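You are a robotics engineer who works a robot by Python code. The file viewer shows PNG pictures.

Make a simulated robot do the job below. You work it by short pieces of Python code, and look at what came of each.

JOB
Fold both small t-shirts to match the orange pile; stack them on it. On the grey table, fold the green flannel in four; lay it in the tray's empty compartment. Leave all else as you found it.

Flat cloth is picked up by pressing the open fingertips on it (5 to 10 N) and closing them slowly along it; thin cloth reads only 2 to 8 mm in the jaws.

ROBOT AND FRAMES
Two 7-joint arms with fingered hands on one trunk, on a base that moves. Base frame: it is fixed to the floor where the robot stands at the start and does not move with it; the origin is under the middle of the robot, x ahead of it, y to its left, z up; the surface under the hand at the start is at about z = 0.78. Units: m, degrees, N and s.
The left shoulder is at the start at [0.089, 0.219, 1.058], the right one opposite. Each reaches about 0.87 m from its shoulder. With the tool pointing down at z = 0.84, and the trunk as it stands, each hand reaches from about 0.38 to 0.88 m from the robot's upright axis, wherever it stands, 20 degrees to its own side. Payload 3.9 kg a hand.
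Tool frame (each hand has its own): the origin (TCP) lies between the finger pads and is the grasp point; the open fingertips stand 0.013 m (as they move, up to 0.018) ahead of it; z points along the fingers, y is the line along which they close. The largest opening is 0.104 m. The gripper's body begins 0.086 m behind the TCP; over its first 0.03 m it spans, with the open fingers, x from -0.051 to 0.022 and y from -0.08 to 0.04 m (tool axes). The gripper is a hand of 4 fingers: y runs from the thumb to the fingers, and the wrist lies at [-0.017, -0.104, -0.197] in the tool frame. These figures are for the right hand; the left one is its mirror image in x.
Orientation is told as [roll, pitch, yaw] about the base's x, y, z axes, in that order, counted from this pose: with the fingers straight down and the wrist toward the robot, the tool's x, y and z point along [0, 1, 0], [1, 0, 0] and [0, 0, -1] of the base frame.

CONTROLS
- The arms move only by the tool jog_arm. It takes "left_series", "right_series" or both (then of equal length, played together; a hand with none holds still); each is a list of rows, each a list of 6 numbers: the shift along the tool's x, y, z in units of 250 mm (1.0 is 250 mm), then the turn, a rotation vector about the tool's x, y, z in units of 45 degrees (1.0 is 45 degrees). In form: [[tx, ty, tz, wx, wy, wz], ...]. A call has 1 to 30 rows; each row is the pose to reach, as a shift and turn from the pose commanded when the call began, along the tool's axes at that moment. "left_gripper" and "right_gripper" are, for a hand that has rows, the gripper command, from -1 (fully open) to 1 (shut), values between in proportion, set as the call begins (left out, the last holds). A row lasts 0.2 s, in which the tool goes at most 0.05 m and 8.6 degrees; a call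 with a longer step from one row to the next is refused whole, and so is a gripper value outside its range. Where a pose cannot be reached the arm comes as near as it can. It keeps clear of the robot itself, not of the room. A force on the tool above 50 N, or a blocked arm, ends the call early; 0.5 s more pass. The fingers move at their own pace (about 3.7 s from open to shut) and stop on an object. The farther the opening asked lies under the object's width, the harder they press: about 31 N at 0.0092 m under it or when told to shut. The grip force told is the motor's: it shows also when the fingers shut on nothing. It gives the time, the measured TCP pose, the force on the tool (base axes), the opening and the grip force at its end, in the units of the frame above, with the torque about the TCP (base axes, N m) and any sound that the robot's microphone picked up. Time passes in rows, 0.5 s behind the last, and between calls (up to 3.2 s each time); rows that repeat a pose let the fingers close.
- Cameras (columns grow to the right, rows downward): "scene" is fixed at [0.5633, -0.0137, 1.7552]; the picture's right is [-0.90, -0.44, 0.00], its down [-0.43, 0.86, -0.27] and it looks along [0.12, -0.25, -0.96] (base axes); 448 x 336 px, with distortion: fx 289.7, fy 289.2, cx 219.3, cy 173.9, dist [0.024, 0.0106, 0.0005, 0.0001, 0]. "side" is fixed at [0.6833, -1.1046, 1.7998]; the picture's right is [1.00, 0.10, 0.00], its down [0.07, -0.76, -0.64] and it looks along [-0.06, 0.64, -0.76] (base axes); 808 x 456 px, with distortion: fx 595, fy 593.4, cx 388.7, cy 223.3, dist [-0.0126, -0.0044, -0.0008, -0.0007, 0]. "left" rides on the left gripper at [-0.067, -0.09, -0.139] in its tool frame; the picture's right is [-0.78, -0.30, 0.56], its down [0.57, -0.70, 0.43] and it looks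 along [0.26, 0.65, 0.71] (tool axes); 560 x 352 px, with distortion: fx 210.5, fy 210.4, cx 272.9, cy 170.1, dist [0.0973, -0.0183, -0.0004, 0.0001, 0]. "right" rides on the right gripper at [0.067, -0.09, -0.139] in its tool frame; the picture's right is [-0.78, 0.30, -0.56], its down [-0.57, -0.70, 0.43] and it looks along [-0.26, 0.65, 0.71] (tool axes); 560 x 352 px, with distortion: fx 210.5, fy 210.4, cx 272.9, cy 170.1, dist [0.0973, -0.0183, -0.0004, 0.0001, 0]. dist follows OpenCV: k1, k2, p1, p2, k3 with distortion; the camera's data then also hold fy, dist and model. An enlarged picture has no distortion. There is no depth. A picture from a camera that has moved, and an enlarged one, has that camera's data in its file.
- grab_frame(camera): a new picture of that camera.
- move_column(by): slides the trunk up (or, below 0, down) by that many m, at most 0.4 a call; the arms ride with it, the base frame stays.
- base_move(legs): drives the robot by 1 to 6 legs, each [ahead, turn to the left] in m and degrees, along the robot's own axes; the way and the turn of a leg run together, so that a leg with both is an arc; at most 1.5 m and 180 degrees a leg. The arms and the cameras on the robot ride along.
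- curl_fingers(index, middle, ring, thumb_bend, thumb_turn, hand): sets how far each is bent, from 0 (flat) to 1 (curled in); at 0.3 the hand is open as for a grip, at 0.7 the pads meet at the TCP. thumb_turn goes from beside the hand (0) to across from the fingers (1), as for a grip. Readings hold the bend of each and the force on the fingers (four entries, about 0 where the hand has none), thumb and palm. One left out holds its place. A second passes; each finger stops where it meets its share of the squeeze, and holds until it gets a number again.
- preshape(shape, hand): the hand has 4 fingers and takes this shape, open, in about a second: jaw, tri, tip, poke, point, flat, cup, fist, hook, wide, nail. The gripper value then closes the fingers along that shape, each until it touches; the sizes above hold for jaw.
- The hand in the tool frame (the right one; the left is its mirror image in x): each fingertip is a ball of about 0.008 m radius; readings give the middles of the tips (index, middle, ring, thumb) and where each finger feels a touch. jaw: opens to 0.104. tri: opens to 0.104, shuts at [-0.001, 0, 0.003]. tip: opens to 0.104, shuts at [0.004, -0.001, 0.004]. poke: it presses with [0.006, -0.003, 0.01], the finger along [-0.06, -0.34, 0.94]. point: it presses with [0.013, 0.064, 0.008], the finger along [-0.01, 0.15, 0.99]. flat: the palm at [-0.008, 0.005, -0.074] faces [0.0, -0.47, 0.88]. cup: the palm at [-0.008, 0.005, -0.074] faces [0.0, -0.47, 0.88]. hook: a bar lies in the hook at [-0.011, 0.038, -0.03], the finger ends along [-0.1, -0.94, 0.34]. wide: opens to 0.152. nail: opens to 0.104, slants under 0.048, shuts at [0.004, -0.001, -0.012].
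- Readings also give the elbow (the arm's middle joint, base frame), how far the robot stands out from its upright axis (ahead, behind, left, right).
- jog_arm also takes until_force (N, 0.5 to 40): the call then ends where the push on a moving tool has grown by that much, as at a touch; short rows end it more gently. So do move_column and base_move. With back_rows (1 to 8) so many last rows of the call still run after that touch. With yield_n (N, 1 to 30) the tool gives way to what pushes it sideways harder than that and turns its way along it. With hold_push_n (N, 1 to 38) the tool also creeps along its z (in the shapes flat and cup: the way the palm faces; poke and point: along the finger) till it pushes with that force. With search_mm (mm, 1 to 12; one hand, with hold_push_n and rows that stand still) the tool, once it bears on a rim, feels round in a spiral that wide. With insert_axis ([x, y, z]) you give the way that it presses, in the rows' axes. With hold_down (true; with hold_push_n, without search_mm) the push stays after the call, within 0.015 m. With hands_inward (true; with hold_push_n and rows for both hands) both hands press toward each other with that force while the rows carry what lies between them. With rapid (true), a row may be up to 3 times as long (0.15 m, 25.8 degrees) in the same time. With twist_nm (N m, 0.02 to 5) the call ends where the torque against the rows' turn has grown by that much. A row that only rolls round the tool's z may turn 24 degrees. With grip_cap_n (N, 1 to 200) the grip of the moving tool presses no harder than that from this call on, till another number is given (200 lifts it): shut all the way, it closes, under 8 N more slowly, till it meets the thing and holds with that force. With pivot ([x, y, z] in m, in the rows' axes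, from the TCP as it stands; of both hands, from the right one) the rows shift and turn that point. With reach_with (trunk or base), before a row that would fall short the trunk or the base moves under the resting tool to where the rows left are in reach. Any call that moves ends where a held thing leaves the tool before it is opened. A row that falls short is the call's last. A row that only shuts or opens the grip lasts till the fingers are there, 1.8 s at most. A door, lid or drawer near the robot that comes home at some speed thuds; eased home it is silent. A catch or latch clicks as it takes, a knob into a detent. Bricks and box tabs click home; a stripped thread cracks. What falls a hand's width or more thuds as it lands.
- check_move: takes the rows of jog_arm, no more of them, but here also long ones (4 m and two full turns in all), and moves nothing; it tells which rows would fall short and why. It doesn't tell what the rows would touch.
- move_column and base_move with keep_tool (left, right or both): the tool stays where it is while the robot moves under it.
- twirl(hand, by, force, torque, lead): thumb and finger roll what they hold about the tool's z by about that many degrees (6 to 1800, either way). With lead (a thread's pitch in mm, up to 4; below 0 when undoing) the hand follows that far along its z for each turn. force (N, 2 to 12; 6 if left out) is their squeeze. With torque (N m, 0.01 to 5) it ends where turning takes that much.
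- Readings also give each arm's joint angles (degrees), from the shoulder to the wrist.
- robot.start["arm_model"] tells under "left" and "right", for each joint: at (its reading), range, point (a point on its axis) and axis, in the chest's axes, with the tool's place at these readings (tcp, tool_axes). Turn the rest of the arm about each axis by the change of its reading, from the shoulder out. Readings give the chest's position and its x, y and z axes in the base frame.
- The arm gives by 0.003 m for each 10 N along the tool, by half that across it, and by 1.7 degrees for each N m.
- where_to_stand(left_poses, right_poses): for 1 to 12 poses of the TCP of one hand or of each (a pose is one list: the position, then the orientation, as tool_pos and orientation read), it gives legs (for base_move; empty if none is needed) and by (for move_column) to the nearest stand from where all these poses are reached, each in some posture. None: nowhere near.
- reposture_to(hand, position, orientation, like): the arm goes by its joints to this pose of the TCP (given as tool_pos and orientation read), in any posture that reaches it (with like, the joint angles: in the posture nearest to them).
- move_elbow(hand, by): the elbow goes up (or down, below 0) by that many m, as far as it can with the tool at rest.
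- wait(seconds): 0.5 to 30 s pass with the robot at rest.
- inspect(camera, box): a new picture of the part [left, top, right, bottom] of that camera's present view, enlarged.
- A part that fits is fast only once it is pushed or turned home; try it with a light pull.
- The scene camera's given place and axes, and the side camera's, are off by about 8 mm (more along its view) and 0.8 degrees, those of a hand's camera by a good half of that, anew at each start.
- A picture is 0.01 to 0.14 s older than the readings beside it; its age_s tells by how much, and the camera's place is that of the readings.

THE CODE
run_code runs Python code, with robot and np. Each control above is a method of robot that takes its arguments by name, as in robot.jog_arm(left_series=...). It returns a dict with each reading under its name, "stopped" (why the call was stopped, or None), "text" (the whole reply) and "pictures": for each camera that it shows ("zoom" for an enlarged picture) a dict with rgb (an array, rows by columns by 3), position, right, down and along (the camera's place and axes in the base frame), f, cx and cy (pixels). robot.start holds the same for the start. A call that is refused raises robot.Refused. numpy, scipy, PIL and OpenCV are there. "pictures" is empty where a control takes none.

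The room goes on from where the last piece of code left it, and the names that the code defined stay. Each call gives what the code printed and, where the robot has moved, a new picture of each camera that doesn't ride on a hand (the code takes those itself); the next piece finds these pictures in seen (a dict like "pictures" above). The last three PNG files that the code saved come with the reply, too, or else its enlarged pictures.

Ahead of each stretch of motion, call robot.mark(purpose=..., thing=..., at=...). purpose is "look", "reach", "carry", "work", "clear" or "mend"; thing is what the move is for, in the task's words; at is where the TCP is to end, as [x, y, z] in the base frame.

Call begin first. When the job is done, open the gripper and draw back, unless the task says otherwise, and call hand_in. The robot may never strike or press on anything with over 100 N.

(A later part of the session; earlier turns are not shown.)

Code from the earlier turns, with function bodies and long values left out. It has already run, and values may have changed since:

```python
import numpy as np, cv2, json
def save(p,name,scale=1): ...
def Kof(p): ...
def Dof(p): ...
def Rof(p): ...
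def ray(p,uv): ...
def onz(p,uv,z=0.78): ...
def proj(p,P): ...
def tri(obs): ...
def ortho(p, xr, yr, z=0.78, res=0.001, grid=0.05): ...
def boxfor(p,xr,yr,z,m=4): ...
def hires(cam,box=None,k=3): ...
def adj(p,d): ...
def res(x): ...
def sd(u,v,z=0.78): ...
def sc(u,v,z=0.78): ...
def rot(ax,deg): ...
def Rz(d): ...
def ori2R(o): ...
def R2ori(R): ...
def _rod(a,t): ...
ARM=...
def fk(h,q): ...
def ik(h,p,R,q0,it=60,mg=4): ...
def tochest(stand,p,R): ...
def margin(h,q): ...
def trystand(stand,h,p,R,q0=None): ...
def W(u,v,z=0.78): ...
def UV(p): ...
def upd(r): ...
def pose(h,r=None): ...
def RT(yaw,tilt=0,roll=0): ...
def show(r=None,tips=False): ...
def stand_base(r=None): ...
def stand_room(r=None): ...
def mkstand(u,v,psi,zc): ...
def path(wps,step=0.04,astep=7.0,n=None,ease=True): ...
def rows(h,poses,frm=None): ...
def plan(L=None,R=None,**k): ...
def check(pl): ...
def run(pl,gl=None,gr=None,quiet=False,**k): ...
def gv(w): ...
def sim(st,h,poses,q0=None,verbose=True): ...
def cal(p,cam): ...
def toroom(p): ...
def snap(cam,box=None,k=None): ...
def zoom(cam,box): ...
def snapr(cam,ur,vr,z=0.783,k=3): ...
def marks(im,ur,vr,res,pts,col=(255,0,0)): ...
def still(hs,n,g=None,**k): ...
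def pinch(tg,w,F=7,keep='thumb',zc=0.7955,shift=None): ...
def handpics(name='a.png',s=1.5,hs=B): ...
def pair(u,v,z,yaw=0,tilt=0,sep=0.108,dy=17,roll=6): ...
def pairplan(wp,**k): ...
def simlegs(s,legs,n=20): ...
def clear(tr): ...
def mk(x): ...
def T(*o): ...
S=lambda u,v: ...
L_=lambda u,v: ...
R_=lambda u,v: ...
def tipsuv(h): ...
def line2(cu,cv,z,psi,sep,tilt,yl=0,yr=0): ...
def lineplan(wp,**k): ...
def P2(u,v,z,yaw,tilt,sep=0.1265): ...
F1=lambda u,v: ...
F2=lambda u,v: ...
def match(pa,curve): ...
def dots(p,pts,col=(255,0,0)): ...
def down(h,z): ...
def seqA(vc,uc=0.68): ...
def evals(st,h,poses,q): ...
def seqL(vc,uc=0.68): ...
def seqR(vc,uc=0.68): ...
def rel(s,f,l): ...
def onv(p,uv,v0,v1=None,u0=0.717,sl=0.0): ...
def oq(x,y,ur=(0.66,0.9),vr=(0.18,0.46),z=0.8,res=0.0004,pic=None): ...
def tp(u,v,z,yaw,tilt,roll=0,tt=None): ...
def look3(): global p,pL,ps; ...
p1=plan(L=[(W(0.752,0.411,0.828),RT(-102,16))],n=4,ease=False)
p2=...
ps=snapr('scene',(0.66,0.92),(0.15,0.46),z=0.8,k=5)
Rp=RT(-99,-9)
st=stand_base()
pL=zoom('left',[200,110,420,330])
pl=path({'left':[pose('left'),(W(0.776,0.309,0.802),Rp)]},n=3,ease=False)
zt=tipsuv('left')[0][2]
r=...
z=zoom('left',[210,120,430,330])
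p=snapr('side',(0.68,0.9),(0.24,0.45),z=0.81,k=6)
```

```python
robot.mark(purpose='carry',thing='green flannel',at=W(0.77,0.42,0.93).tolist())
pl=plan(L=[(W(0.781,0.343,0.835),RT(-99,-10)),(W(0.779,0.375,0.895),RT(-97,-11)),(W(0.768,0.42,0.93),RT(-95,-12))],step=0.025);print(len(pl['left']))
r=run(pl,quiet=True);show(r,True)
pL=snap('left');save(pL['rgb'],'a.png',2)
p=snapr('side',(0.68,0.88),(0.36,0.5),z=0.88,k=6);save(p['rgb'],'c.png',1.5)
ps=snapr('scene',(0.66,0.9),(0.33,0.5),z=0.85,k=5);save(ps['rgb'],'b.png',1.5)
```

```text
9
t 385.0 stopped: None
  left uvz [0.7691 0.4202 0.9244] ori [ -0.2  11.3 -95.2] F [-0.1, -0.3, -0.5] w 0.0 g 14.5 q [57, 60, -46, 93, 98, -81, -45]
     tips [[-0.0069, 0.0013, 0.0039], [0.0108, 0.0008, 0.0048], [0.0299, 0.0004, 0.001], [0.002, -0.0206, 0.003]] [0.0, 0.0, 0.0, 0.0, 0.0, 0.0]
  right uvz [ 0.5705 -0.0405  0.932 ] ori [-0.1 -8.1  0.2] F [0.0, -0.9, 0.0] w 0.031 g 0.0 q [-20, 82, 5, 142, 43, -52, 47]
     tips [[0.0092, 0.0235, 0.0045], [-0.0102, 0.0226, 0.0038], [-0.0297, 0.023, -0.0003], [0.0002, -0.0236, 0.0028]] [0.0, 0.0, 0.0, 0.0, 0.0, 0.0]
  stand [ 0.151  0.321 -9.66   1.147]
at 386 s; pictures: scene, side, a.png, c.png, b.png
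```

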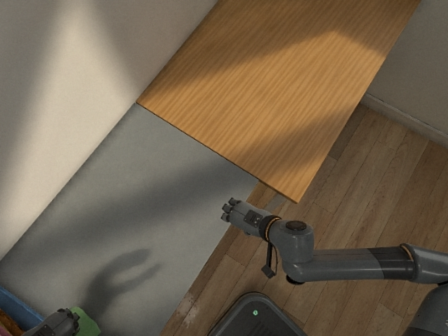

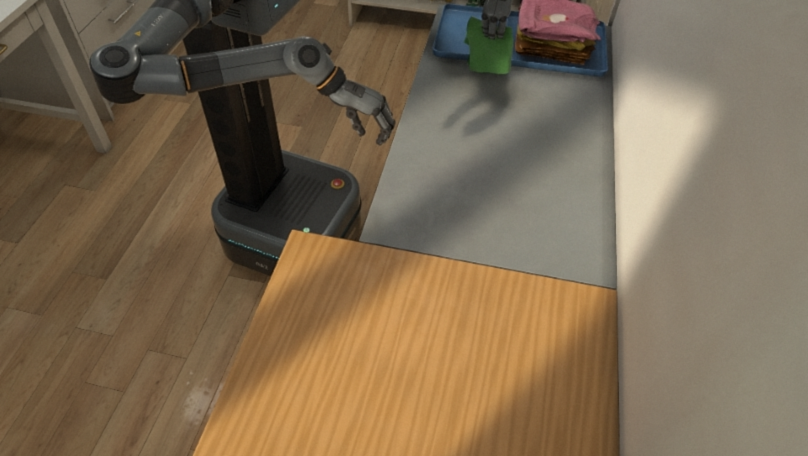

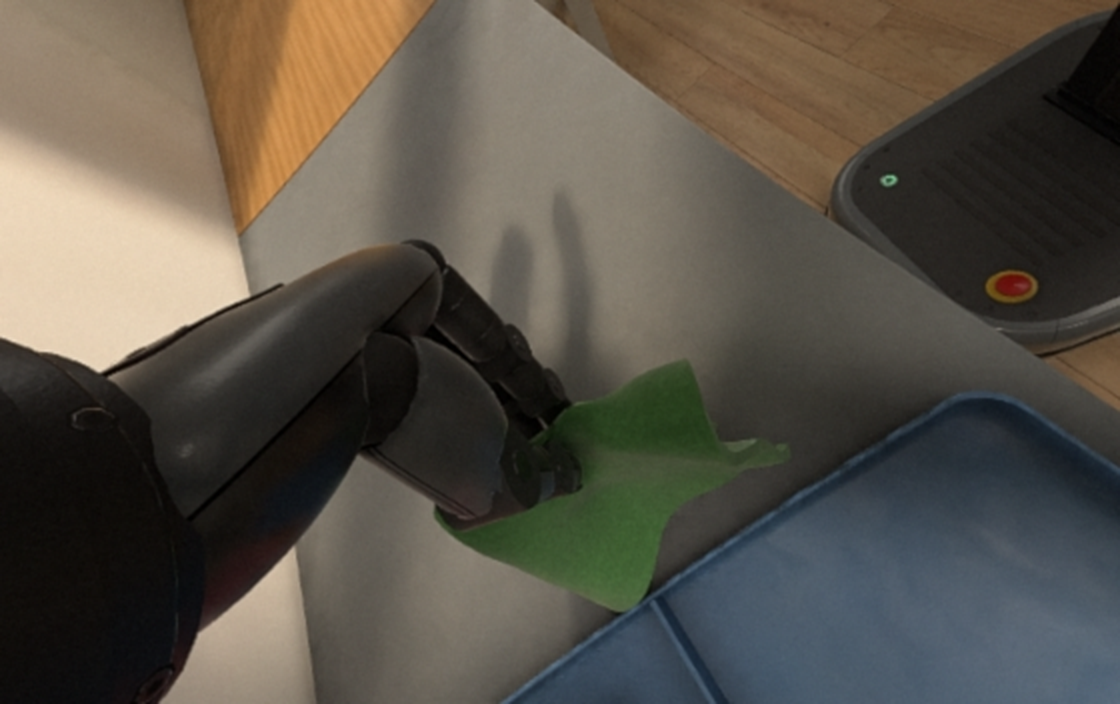

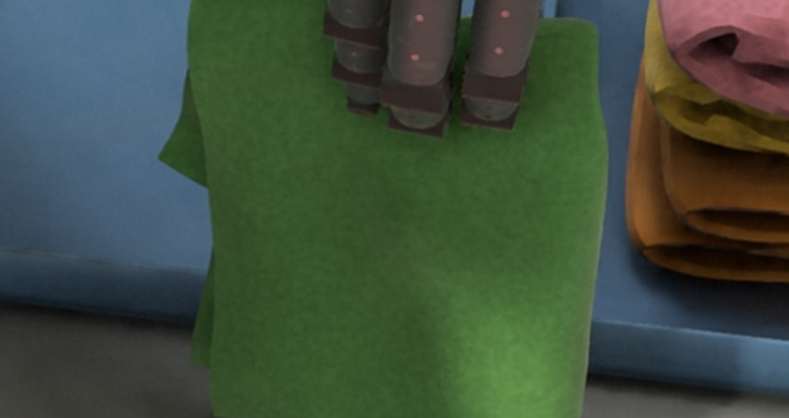

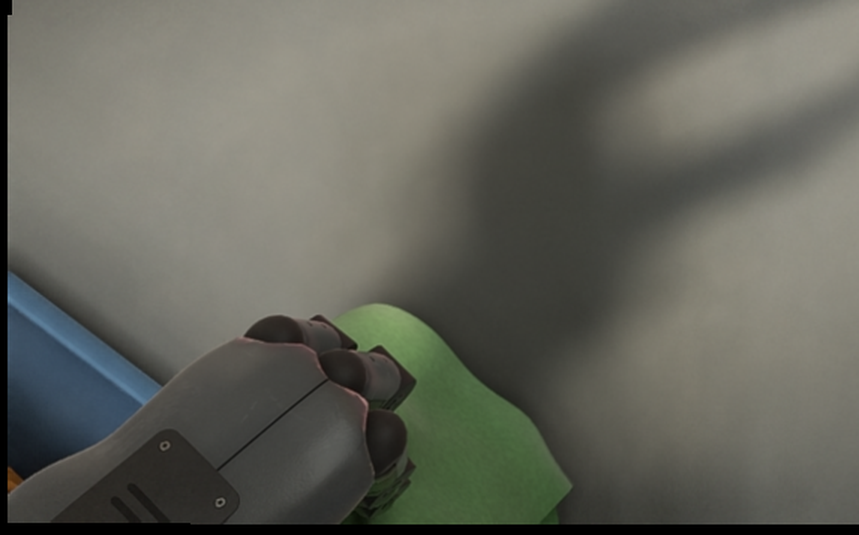

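```python
p=snap('side',[425,0,545,90],6);save(p['rgb'],'c.png',1.6)
pL=zoom('left',[200,150,420,330]);save(pL['rgb'],'a.png',1.6)
pR=snap('right');save(pR['rgb'],'b.png',1.6)
pLf=snap('left')
print('rim by left cam',[np.round(onz(pLf,np.array(q)/2,0.802),3) for q in [(975,395),(655,598),(510,700),(1110,470),(715,700)]])
```

```text
rim by left cam [array([0.625, 0.489, 0.802]), array([0.815, 0.493, 0.802]), array([0.933, 0.495, 0.802]), array([0.618, 0.533, 0.802]), array([0.814, 0.54 , 0.802])]
at 387 s; pictures: c.png, a.png, b.png
```

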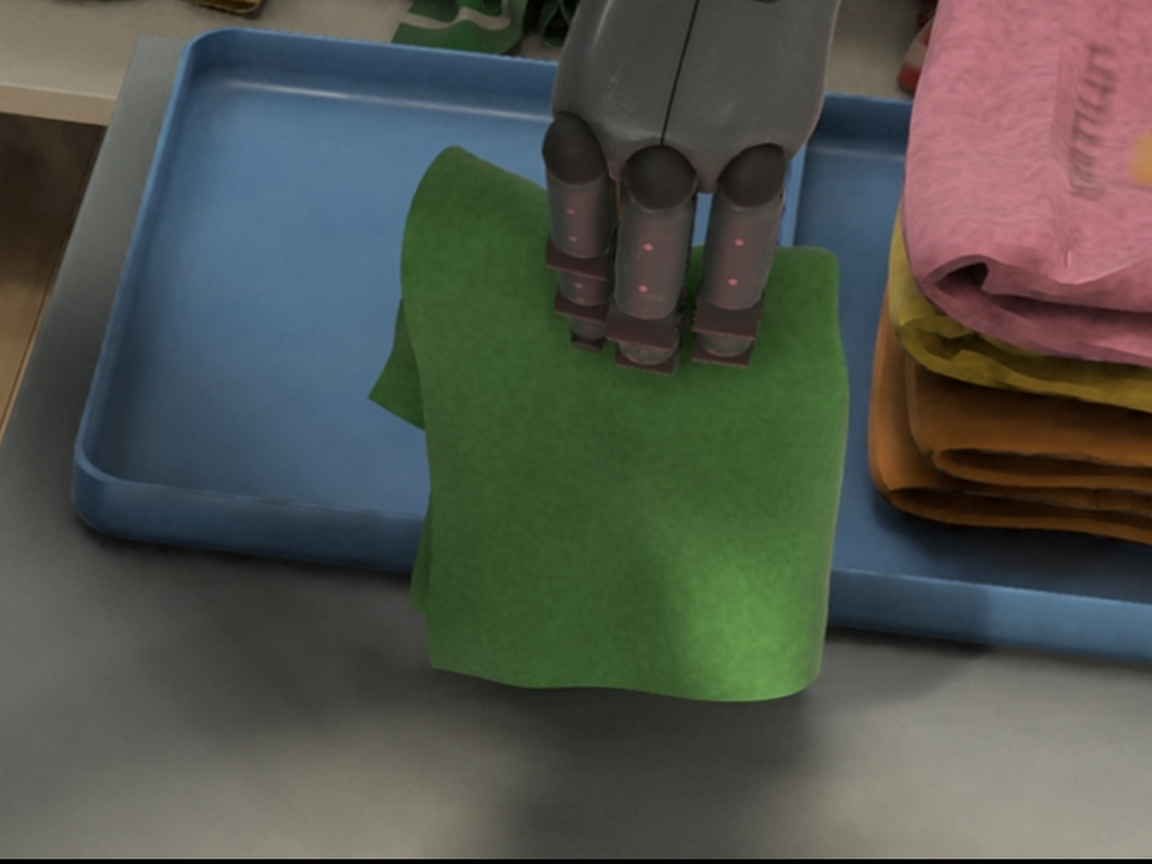

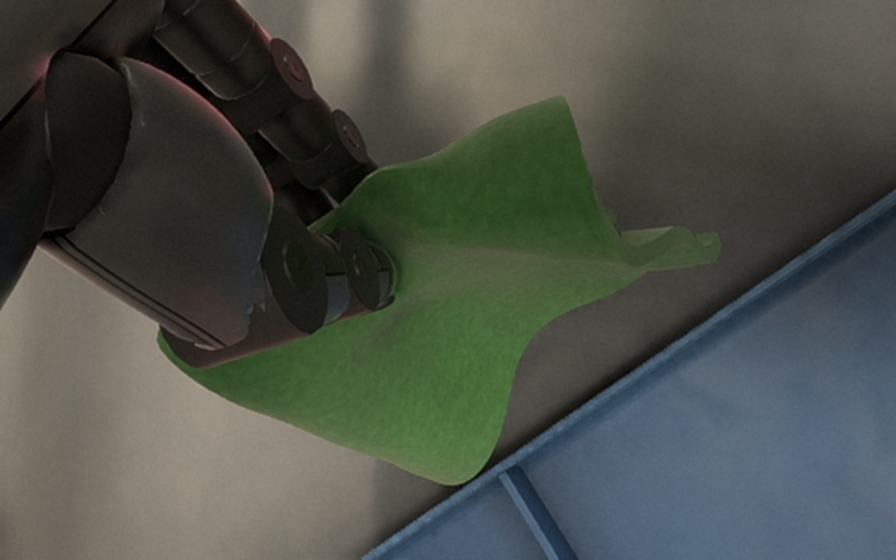

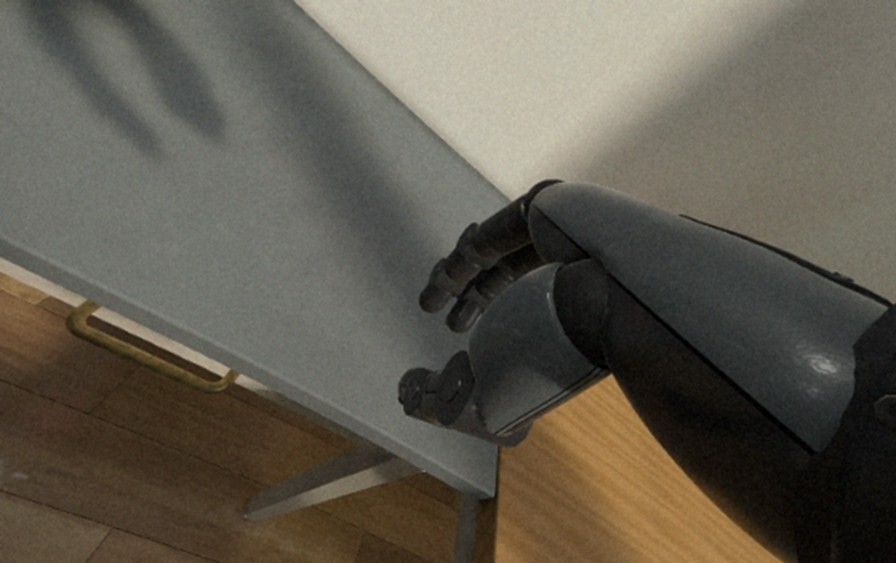

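```python
k_=1.6
print('top corner',T((p,(370/k_,398/k_)),(pL,(720/k_,245/k_))))
print('fold near end',T((p,(452/k_,150/k_)),(pL,(563/k_,98/k_))))
print('fold far end',T((p,(835/k_,253/k_)),(pL,(158/k_,333/k_))))
print('bottom near corner',T((p,(432/k_,667/k_)),(ps,(572/1.5,487/1.5))))
print('bottom far corner',T((p,(805/k_,690/k_)),(ps,(378/1.5,305/1.5))))
print('rim',[np.round(onz(p,np.array(q)/k_,0.802),3) for q in [(80,455),(135,482),(415,515),(835,570),(185,48),(225,30),(550,62),(830,95),(800,160),(790,240)]])
print(np.round(tipsuv('left'),3))
```

```text
top corner (array([0.704, 0.474, 0.854]), array([0.0019, 0.0019]))
fold near end (array([0.715, 0.444, 0.952]), array([0.0037, 0.0037]))
fold far end (array([0.826, 0.426, 0.946]), array([0.0012, 0.0012]))
bottom near corner (array([0.732, 0.433, 0.794]), array([0.0002, 0.0002]))
bottom far corner (array([0.838, 0.419, 0.812]), array([0.0024, 0.0024]))
rim [array([0.614, 0.503, 0.802]), array([0.633, 0.493, 0.802]), array([0.718, 0.496, 0.802]), array([0.843, 0.498, 0.802]), array([0.605, 0.744, 0.802]), array([0.616, 0.758, 0.802]), array([0.724, 0.764, 0.802]), array([0.816, 0.765, 0.802]), array([0.81 , 0.723, 0.802]), array([0.812, 0.675, 0.802])]
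[[0.762 0.42  0.92 ]
 [0.78  0.419 0.919]
 [0.799 0.417 0.923]
 [0.773 0.441 0.925]]
at 387 s; pictures: none, as the robot has not moved
```

```python
robot.mark(purpose='carry',thing='green flannel',at=W(0.712,0.598,0.808).tolist())
pl=plan(L=[(W(0.755,0.445,0.96),RT(-94,-13)),(W(0.72,0.58,0.965),RT(-90,-16)),(W(0.706,0.70,0.955),RT(-88,-20)),(W(0.706,0.70,0.925),RT(-88,-21)),(W(0.708,0.665,0.88),RT(-88,-20)),(W(0.71,0.625,0.838),RT(-88,-16)),(W(0.712,0.598,0.81),RT(-88,-12))],step=0.024);print(len(pl['left']));check(pl)
r=run(pl,quiet=True);show(r,True)
p=snap('side',[425,0,545,90],6);save(p['rgb'],'c.png',1.6)
pL=snap('left');save(pL['rgb'],'a.png',2)
```

```text
23
every row is in reach
left fingertips at the last pose, as now bent (base frame): [[0.78, 0.495, 0.807], [0.798, 0.494, 0.806], [0.816, 0.491, 0.81], [0.791, 0.516, 0.813]]
t 391.9 stopped: None
  left uvz [0.7113 0.5987 0.8115] ori [  0.1  12.6 -88.1] F [0.0, 0.2, 0.7] w 0.0 g 14.5 q [32, 81, -43, 101, 103, -65, -59]
     tips [[-0.0069, 0.0013, 0.0039], [0.0106, 0.0021, 0.0053], [0.0299, 0.0004, 0.001], [0.002, -0.0206, 0.003]] [0.0, 0.1, 0.0, 0.0, 0.1, 0.1]
  right uvz [ 0.5702 -0.0406  0.932 ] ori [-0.2 -8.1  0.2] F [-0.2, -1.0, 0.0] w 0.031 g 0.0 q [-20, 82, 5, 142, 43, -52, 47]
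     tips [[0.0092, 0.0235, 0.0045], [-0.0102, 0.0226, 0.0038], [-0.0297, 0.023, -0.0003], [0.0002, -0.0236, 0.0028]] [0.1, 0.1, 0.0, 0.1, 0.0, 0.0]
  stand [ 0.151  0.321 -9.665  1.148]
at 392 s; pictures: scene, side, c.png, a.png
```

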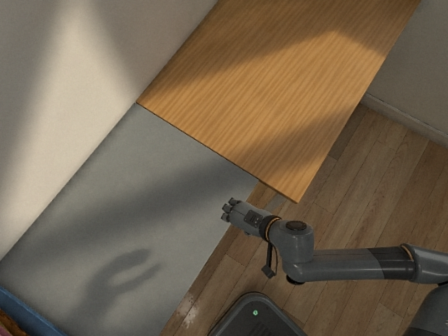

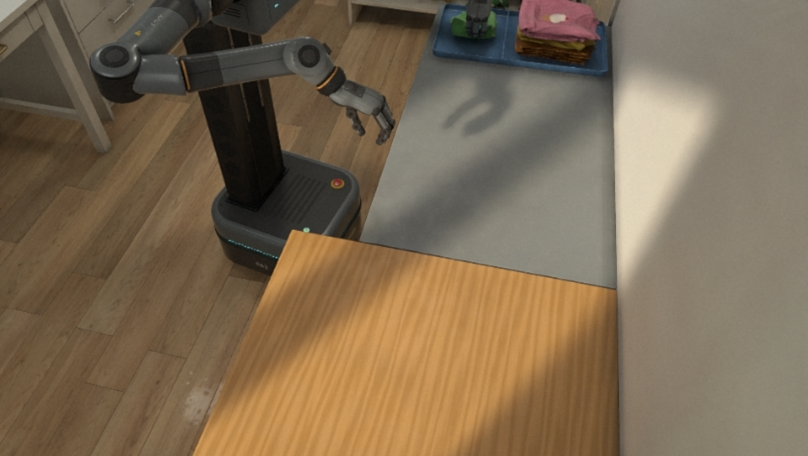

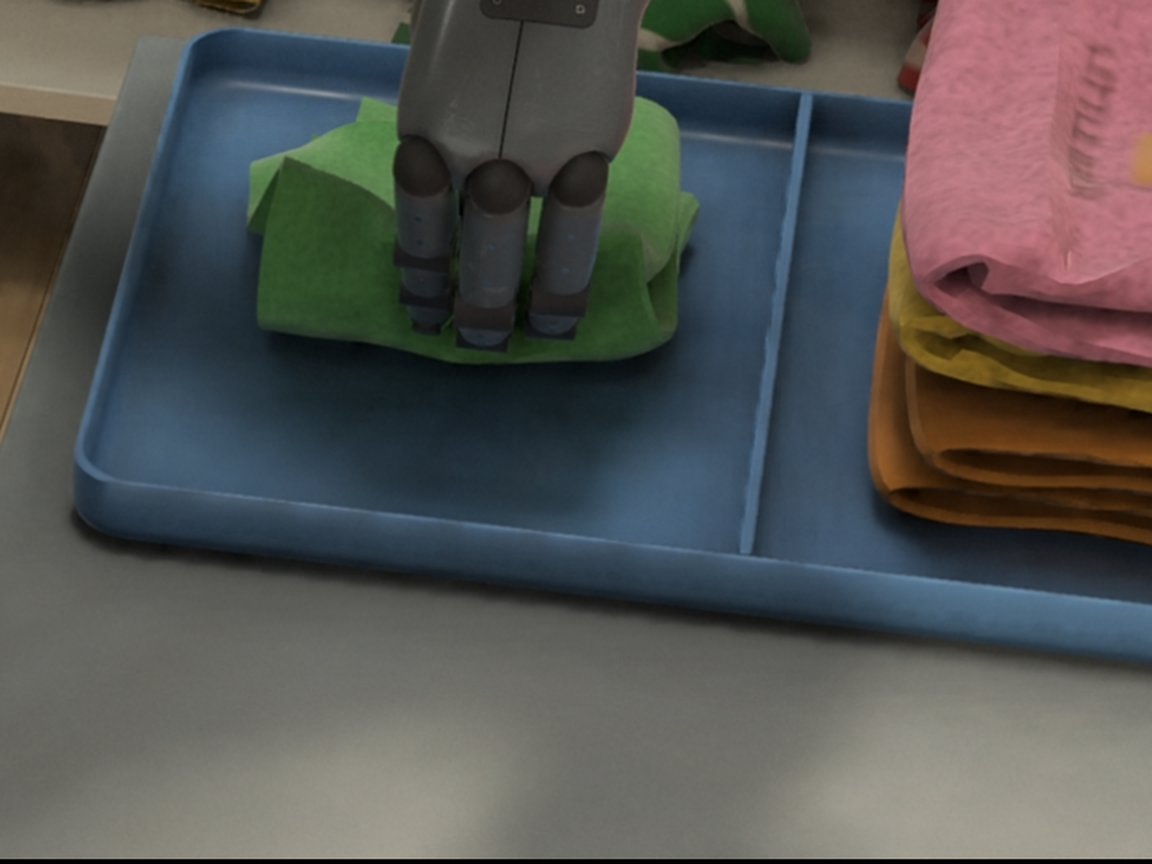

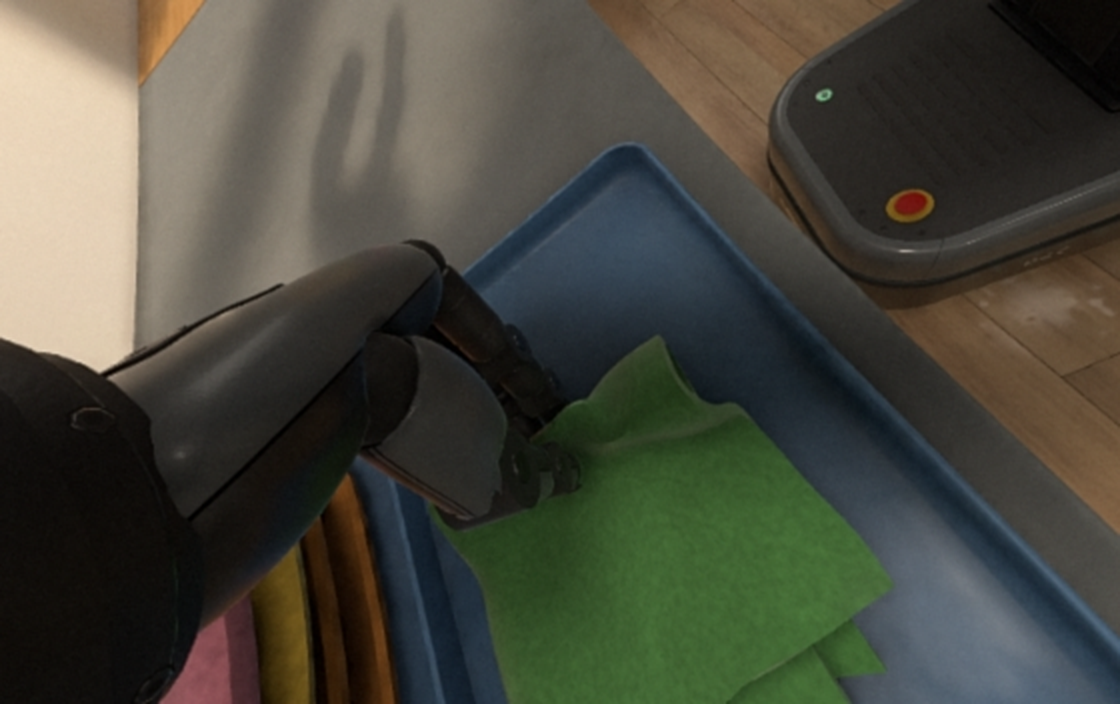

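```python
k_=1.6
print('top corner',T((p,(251/k_,163/k_)),(pL,(893/2,587/2))))
print('2nd corner',T((p,(313/k_,139/k_)),(pL,(885/2,673/2))))
print('3rd corner',onz(p,(362/k_,98/k_),0.8))
print('top far end',onz(p,(668/k_,112/k_),0.82),'bottom far end',onz(p,(695/k_,200/k_),0.795))
print('fold near',T((p,(288/k_,157/k_)),(pL,(657/2,338/2))))
z=zoom('left',[340,250,470,352]);save(z['rgb'],'a.png',1.6)
```

```text
top corner (array([0.64 , 0.687, 0.797]), array([0.0028, 0.0028]))
2nd corner (array([0.656, 0.703, 0.799]), array([0.0014, 0.0014]))
3rd corner [0.66646397 0.73003894 0.8       ]
top far end [0.76645215 0.71015883 0.82      ] bottom far end [0.77957648 0.70276898 0.795     ]
fold near (array([0.656, 0.606, 0.848]), array([0.0011, 0.0011]))
at 392 s; pictures: a.png
```

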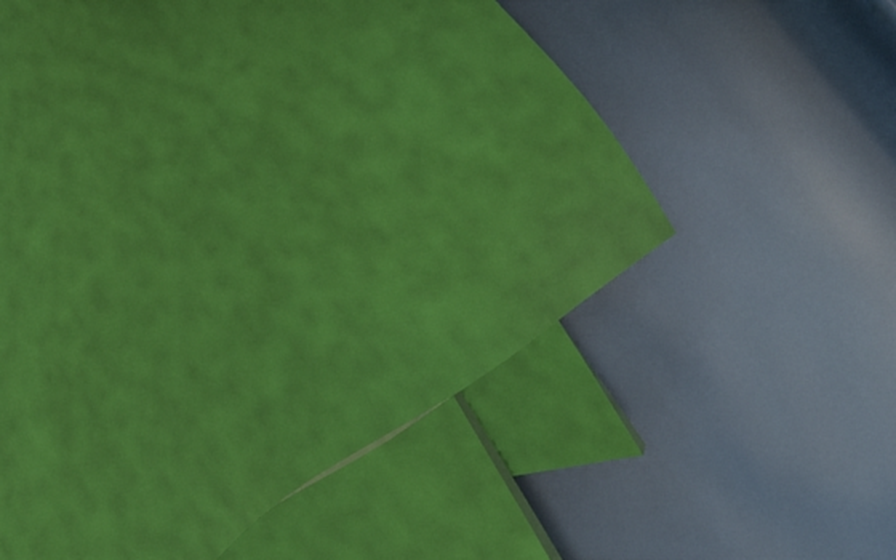

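```python
robot.mark(purpose='carry',thing='green flannel',at=W(0.714,0.583,0.807).tolist())
r=run(plan(L=[(W(0.714,0.583,0.808),RT(-88,-12))],n=3,ease=False),quiet=True)
robot.mark(purpose='clear',thing='green flannel',at=W(0.71,0.56,0.865).tolist())
p1=plan(L=[(W(0.715,0.562,0.809),RT(-88,-12))],n=8,ease=False)
p2=path({'left':[p1['left'][-1],(W(0.715,0.556,0.825),RT(-88,-10)),(W(0.705,0.575,0.868),RT(-88,-5))]},step=0.02)
r=run({'left':p1['left']+p2['left']},gl=gv(0.046),quiet=True);show(r,True)
p=snap('side',[425,0,545,90],6);save(p['rgb'],'c.png',1.6)
pL=snap('left');save(pL['rgb'],'a.png',2)
```

```text
t 396.2 stopped: None
  left uvz [0.7046 0.5742 0.8673] ori [  0.1   4.7 -87.8] F [-0.4, -0.3, -0.3] w 0.0462 g 0.1 q [30, 86, -35, 105, 114, -66, -60]
     tips [[-0.0102, 0.0308, 0.0038], [0.0112, 0.0314, 0.0042], [0.0317, 0.031, 0.0011], [0.0001, -0.0325, 0.0035]] [0.0, 0.0, 0.1, 0.0, 0.0, 0.0]
  right uvz [ 0.5703 -0.0405  0.932 ] ori [-0.1 -8.1  0.2] F [-0.2, -0.9, 0.1] w 0.031 g 0.0 q [-20, 82, 5, 142, 43, -52, 47]
     tips [[0.0092, 0.0235, 0.0045], [-0.0102, 0.0226, 0.0038], [-0.0297, 0.023, -0.0003], [0.0002, -0.0236, 0.0028]] [0.0, 0.0, 0.0, 0.0, 0.1, 0.1]
  stand [ 0.151  0.321 -9.665  1.148]
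at 396 s; pictures: scene, side, c.png, a.png
```

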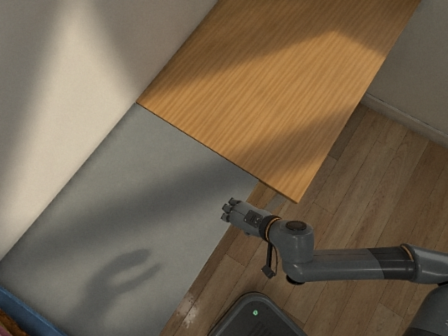

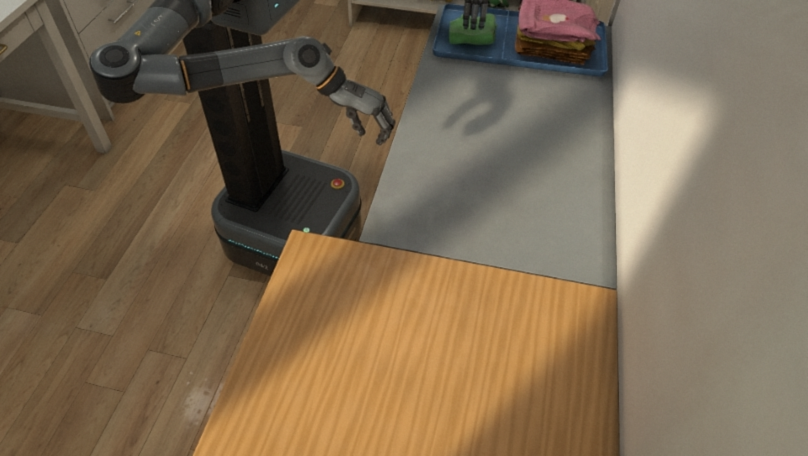

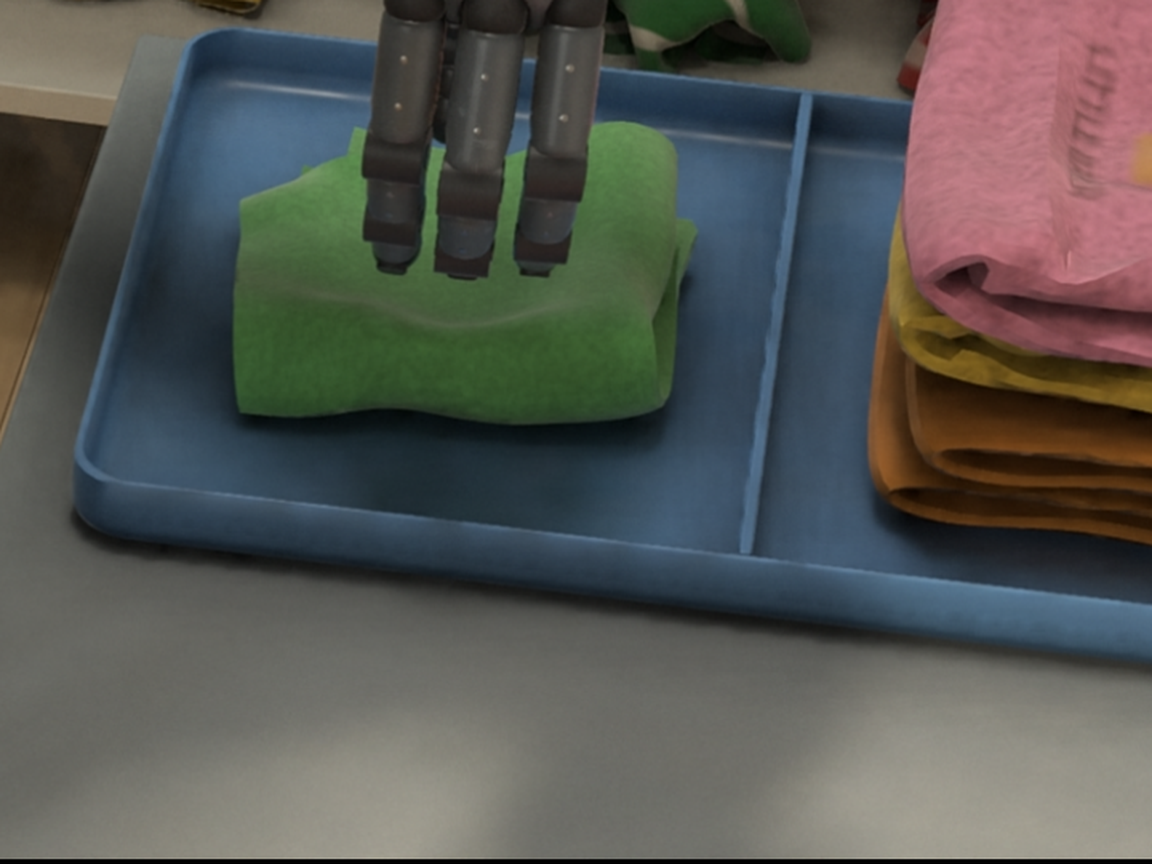

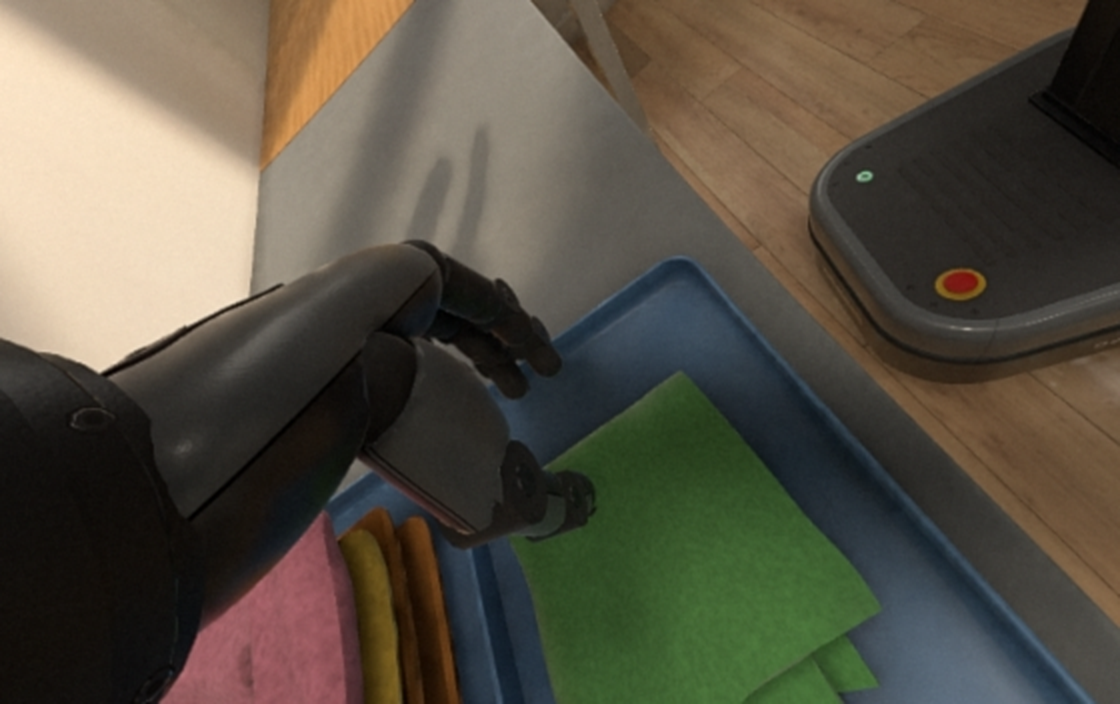

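```python
k_=1.6
print('top corner',T((p,(241/k_,201/k_)),(pL,(881/2,608/2))),onz(pL,(881/2,608/2),0.79),onz(p,(241/k_,201/k_),0.79))
print('2nd corner',T((p,(303/k_,167/k_)),(pL,(878/2,686/2))))
print('3rd corner',onz(p,(354/k_,128/k_),0.8))
print('top far end',onz(p,(668/k_,135/k_),0.82),'bottom far end',onz(p,(695/k_,222/k_),0.795))
print('fold near',T((p,(237/k_,385/k_)),(pL,(680/2,371/2))),'fold far',T((p,(665/k_,385/k_)),(pL,(513/2,545/2))))
save(ortho(pL,(0.6,0.83),(0.48,0.76),z=0.8,res=0.0004),'a.png',1)
save(ortho(p,(0.6,0.83),(0.48,0.76),z=0.8,res=0.0004),'b.png',1)
```

```text
top corner (array([0.64 , 0.667, 0.796]), array([0.0024, 0.0024])) [0.64203487 0.6676067  0.79      ] [0.63607048 0.67574879 0.79      ]
2nd corner (array([0.656, 0.684, 0.8  ]), array([0.0014, 0.0014]))
3rd corner [0.6666759  0.71115052 0.8       ]
top far end [0.76804561 0.69637389 0.82      ] bottom far end [0.78104458 0.68972352 0.795     ]
fold near (array([0.655, 0.554, 0.801]), array([0.0012, 0.0012])) fold far (array([0.785, 0.592, 0.798]), array([0.0025, 0.0025]))
at 396 s; pictures: a.png, b.png
```

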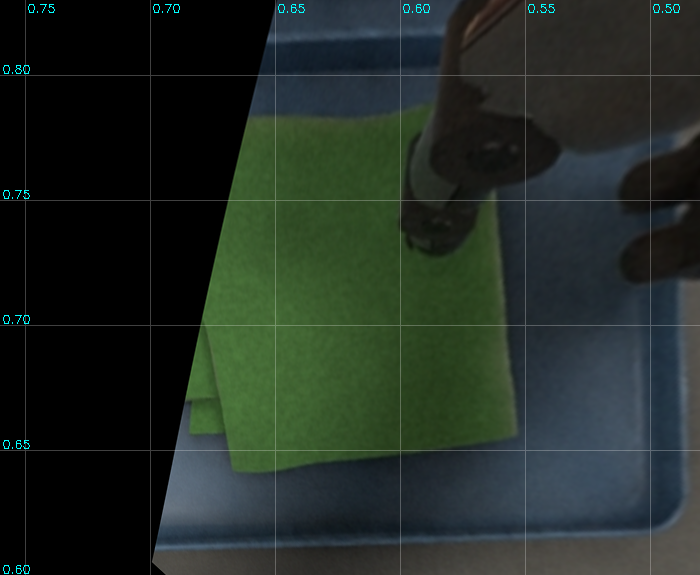

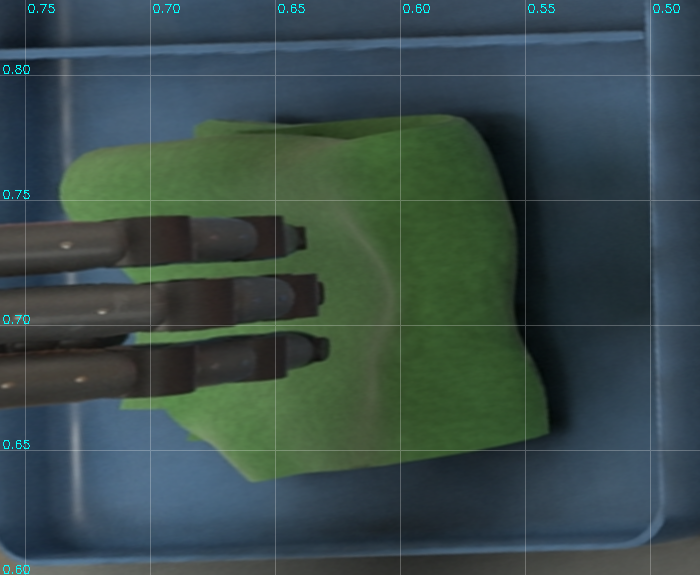

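```python
Rc=RT(-80,5,8)
robot.mark(purpose='mend',thing='green flannel',at=W(0.647,0.672,0.83).tolist())
pl=plan(L=[(W(0.668,0.645,0.865),RT(-83,1,5)),(W(0.647,0.672,0.832),Rc)],step=0.025);print(len(pl['left']));check(pl)
r=run(pl,gl=gv(0.038),quiet=True);show(r,True);print(np.round(tipsuv('left'),3))
p=snap('side',[425,0,545,90],6);save(p['rgb'],'c.png',1.6)
pL=zoom('left',[200,150,400,350]);save(dots(pL,down('left',0.79)),'a.png',1.8)
```

```text
8
every row is in reach
left fingertips at the last pose, as now bent (base frame): [[0.725, 0.545, 0.829], [0.746, 0.546, 0.832], [0.766, 0.548, 0.839], [0.732, 0.609, 0.826]]
t 398.3 stopped: None
  left uvz [0.6471 0.673  0.8324] ori [  8.2  -4.9 -80. ] F [-0.2, 0.3, 0.0] w 0.0374 g 0.0 q [2, 108, -29, 104, 154, -45, -99]
     tips [[-0.0086, 0.0266, 0.0043], [0.0109, 0.0263, 0.0041], [0.0321, 0.027, 0.0006], [0.0001, -0.0288, 0.0037]] [0.1, 0.0, 0.1, 0.1, 0.1, 0.0]
  right uvz [ 0.5702 -0.0407  0.932 ] ori [-0.1 -8.1  0.2] F [-0.4, -1.0, 0.0] w 0.031 g 0.0 q [-20, 82, 5, 142, 43, -52, 47]
     tips [[0.0092, 0.0235, 0.0045], [-0.0102, 0.0226, 0.0038], [-0.0297, 0.023, -0.0003], [0.0002, -0.0236, 0.0028]] [0.0, 0.1, 0.0, 0.0, 0.1, 0.1]
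  stand [ 0.151  0.321 -9.671  1.148]
[[0.644 0.645 0.829]
 [0.663 0.649 0.832]
 [0.683 0.652 0.839]
 [0.643 0.701 0.826]]
at 398 s; pictures: scene, side, c.png, a.png
```

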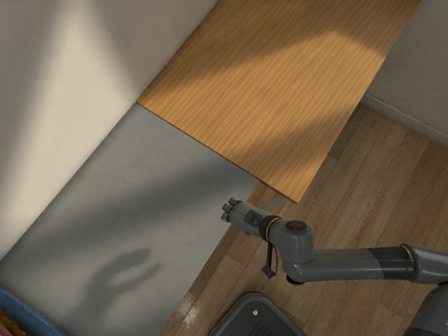

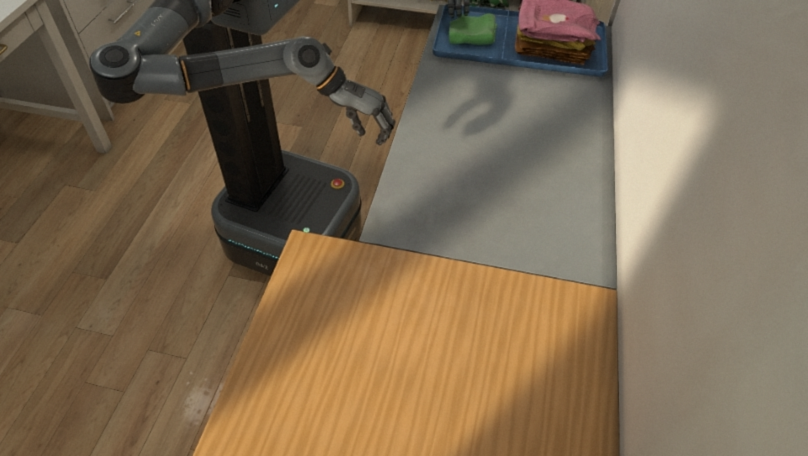

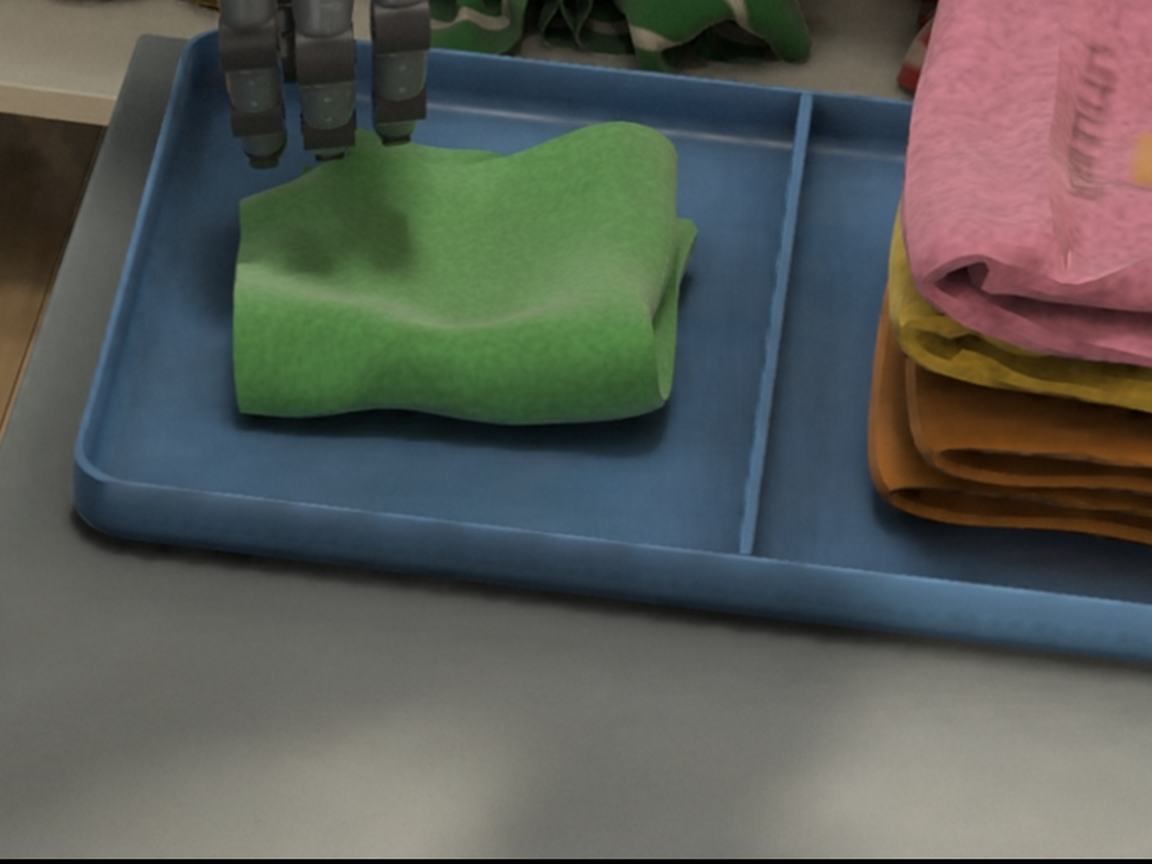

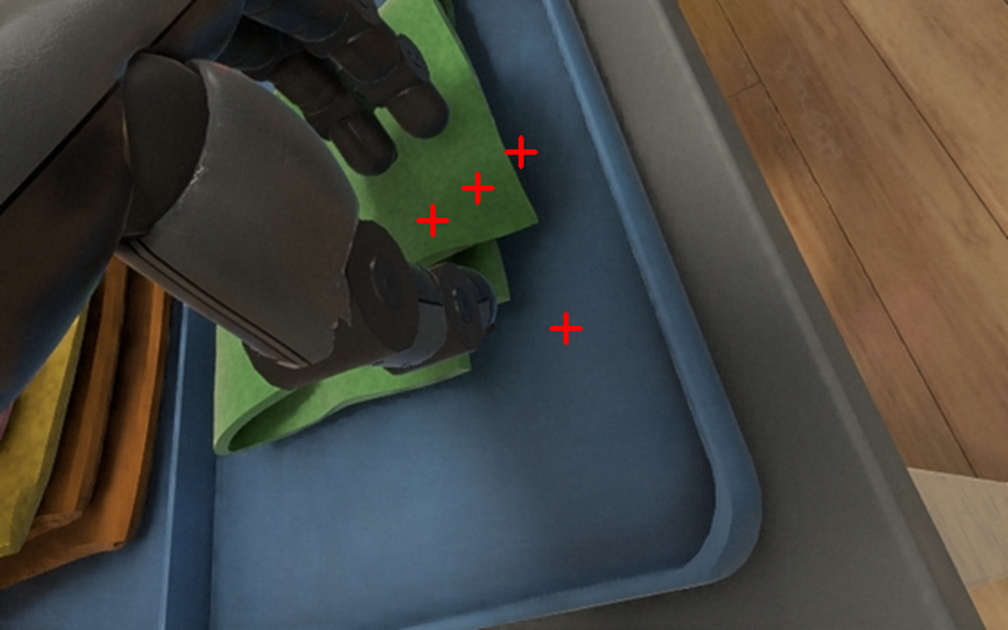

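```python
k_=1.6
print('top',T((p,(241/k_,201/k_)),(pL,(538/1.8,223/1.8))),[np.round(onz(pL,(538/1.8,223/1.8),z),3) for z in(0.79,0.8)])
print('2nd',T((p,(303/k_,167/k_)),(pL,(510/1.8,299/1.8))),[np.round(onz(pL,(510/1.8,299/1.8),z),3) for z in(0.787,0.8)])
print('3rd',T((p,(354/k_,128/k_)),(pL,(470/1.8,368/1.8))),[np.round(onz(pL,(470/1.8,368/1.8),z),3) for z in(0.79,0.8)])
print('rim',[np.round(onz(pL,np.array(q)/1.8,0.802),3) for q in[(640,200),(720,400),(600,610),(170,500)]])
print(ARM['left']['rng'])
_=sim(stand_base(),'left',[(W(0.65,0.672,0.8),Rc),(W(0.655,0.655,0.8),Rc),(W(0.68,0.69,0.83),RT(-90,10,3)),(W(0.68,0.72,0.85),RT(-90,5,0))])
z=zoom('left',[280,190,350,280]);save(z['rgb'],'a.png',1.6)
```

```text
top (array([0.639, 0.672, 0.794]), array([0.0024, 0.0024])) [array([0.644, 0.67 , 0.79 ]), array([0.638, 0.675, 0.8  ])]
2nd (array([0.654, 0.69 , 0.796]), array([0.0004, 0.0004])) [array([0.661, 0.686, 0.787]), array([0.652, 0.692, 0.8  ])]
3rd (array([0.667, 0.706, 0.803]), array([0.0002, 0.0002])) [array([0.677, 0.702, 0.79 ]), array([0.669, 0.705, 0.8  ])]
rim [array([0.607, 0.683, 0.802]), array([0.605, 0.729, 0.802]), array([0.643, 0.76 , 0.802]), array([0.814, 0.712, 0.802])]
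[[ -66.  170.]
 [ -23.  147.]
 [-147.  147.]
 [   2.  144.]
 [-164.  164.]
 [-115.  115.]
 [-172.  172.]]
   left [0.65 0.67 0.8 ] [-17  66  11 105 105 -68 -76] err 0.0 0.0 m 39 elb [0.27 0.8  1.04]
   left [0.66 0.66 0.8 ] [-15  61  11 107  99 -71 -73] err 0.0 0.0 m 37 elb [0.27 0.79 1.01]
   left [0.68 0.69 0.83] [  2  68   3  86 114 -86 -86] err 0.0 0.0 m 29 elb [0.34 0.79 1.04]
   left [0.68 0.72 0.85] [  5  75  -1  83 116 -88 -85] err 0.0 0.0 m 27 elb [0.35 0.79 1.07]
at 398 s; pictures: a.png
```

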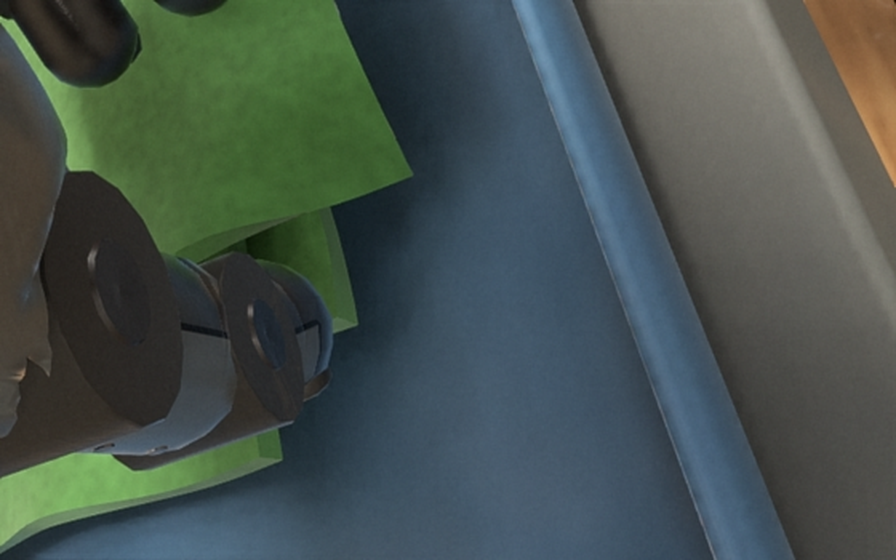

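```python
robot.mark(purpose='mend',thing='green flannel',at=W(0.652,0.654,0.8).tolist())
pl=path({'left':[pose('left'),(W(0.6485,0.672,0.806),Rc)]},n=3,ease=False);r=run(pl,quiet=True)
pl=path({'left':[pose('left'),(W(0.6485,0.672,0.801),Rc)]},n=2,ease=False);pl['left']+=[pl['left'][-1]]*3
r=run(pl,hold_push_n=5,quiet=True);show(r,True);print(np.round(tipsuv('left'),3))
z=zoom('left',[240,170,350,290]);save(z['rgb'],'a.png',1.6)
p=snap('side',[425,0,505,60],6);save(p['rgb'],'c.png',1.8)
```

```text
t 400.6 stopped: None
  left uvz [0.6488 0.6715 0.8026] ori [  7.9  -5.2 -80. ] F [-0.5, 1.4, 4.5] w 0.0376 g 0.0 q [3, 102, -30, 102, 148, -45, -98]
     tips [[-0.0086, 0.0266, 0.0043], [0.0103, 0.0264, 0.0043], [0.0321, 0.027, 0.0001], [0.0001, -0.0288, 0.0037]] [0.0, 0.0, 0.0, 0.0, 0.1, 0.0]
  right uvz [ 0.5699 -0.0407  0.932 ] ori [-0.1 -8.2  0.2] F [-0.3, -0.8, 0.0] w 0.031 g 0.0 q [-20, 82, 5, 142, 43, -52, 47]
     tips [[0.0092, 0.0235, 0.0045], [-0.0102, 0.0226, 0.0038], [-0.0297, 0.023, -0.0003], [0.0002, -0.0236, 0.0028]] [0.1, 0.1, 0.0, 0.0, 0.1, 0.0]
  stand [ 0.15   0.321 -9.66   1.148]
[[0.646 0.644 0.8  ]
 [0.664 0.647 0.802]
 [0.685 0.651 0.809]
 [0.644 0.7   0.796]]
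at 401 s; pictures: scene, side, a.png, c.png
```

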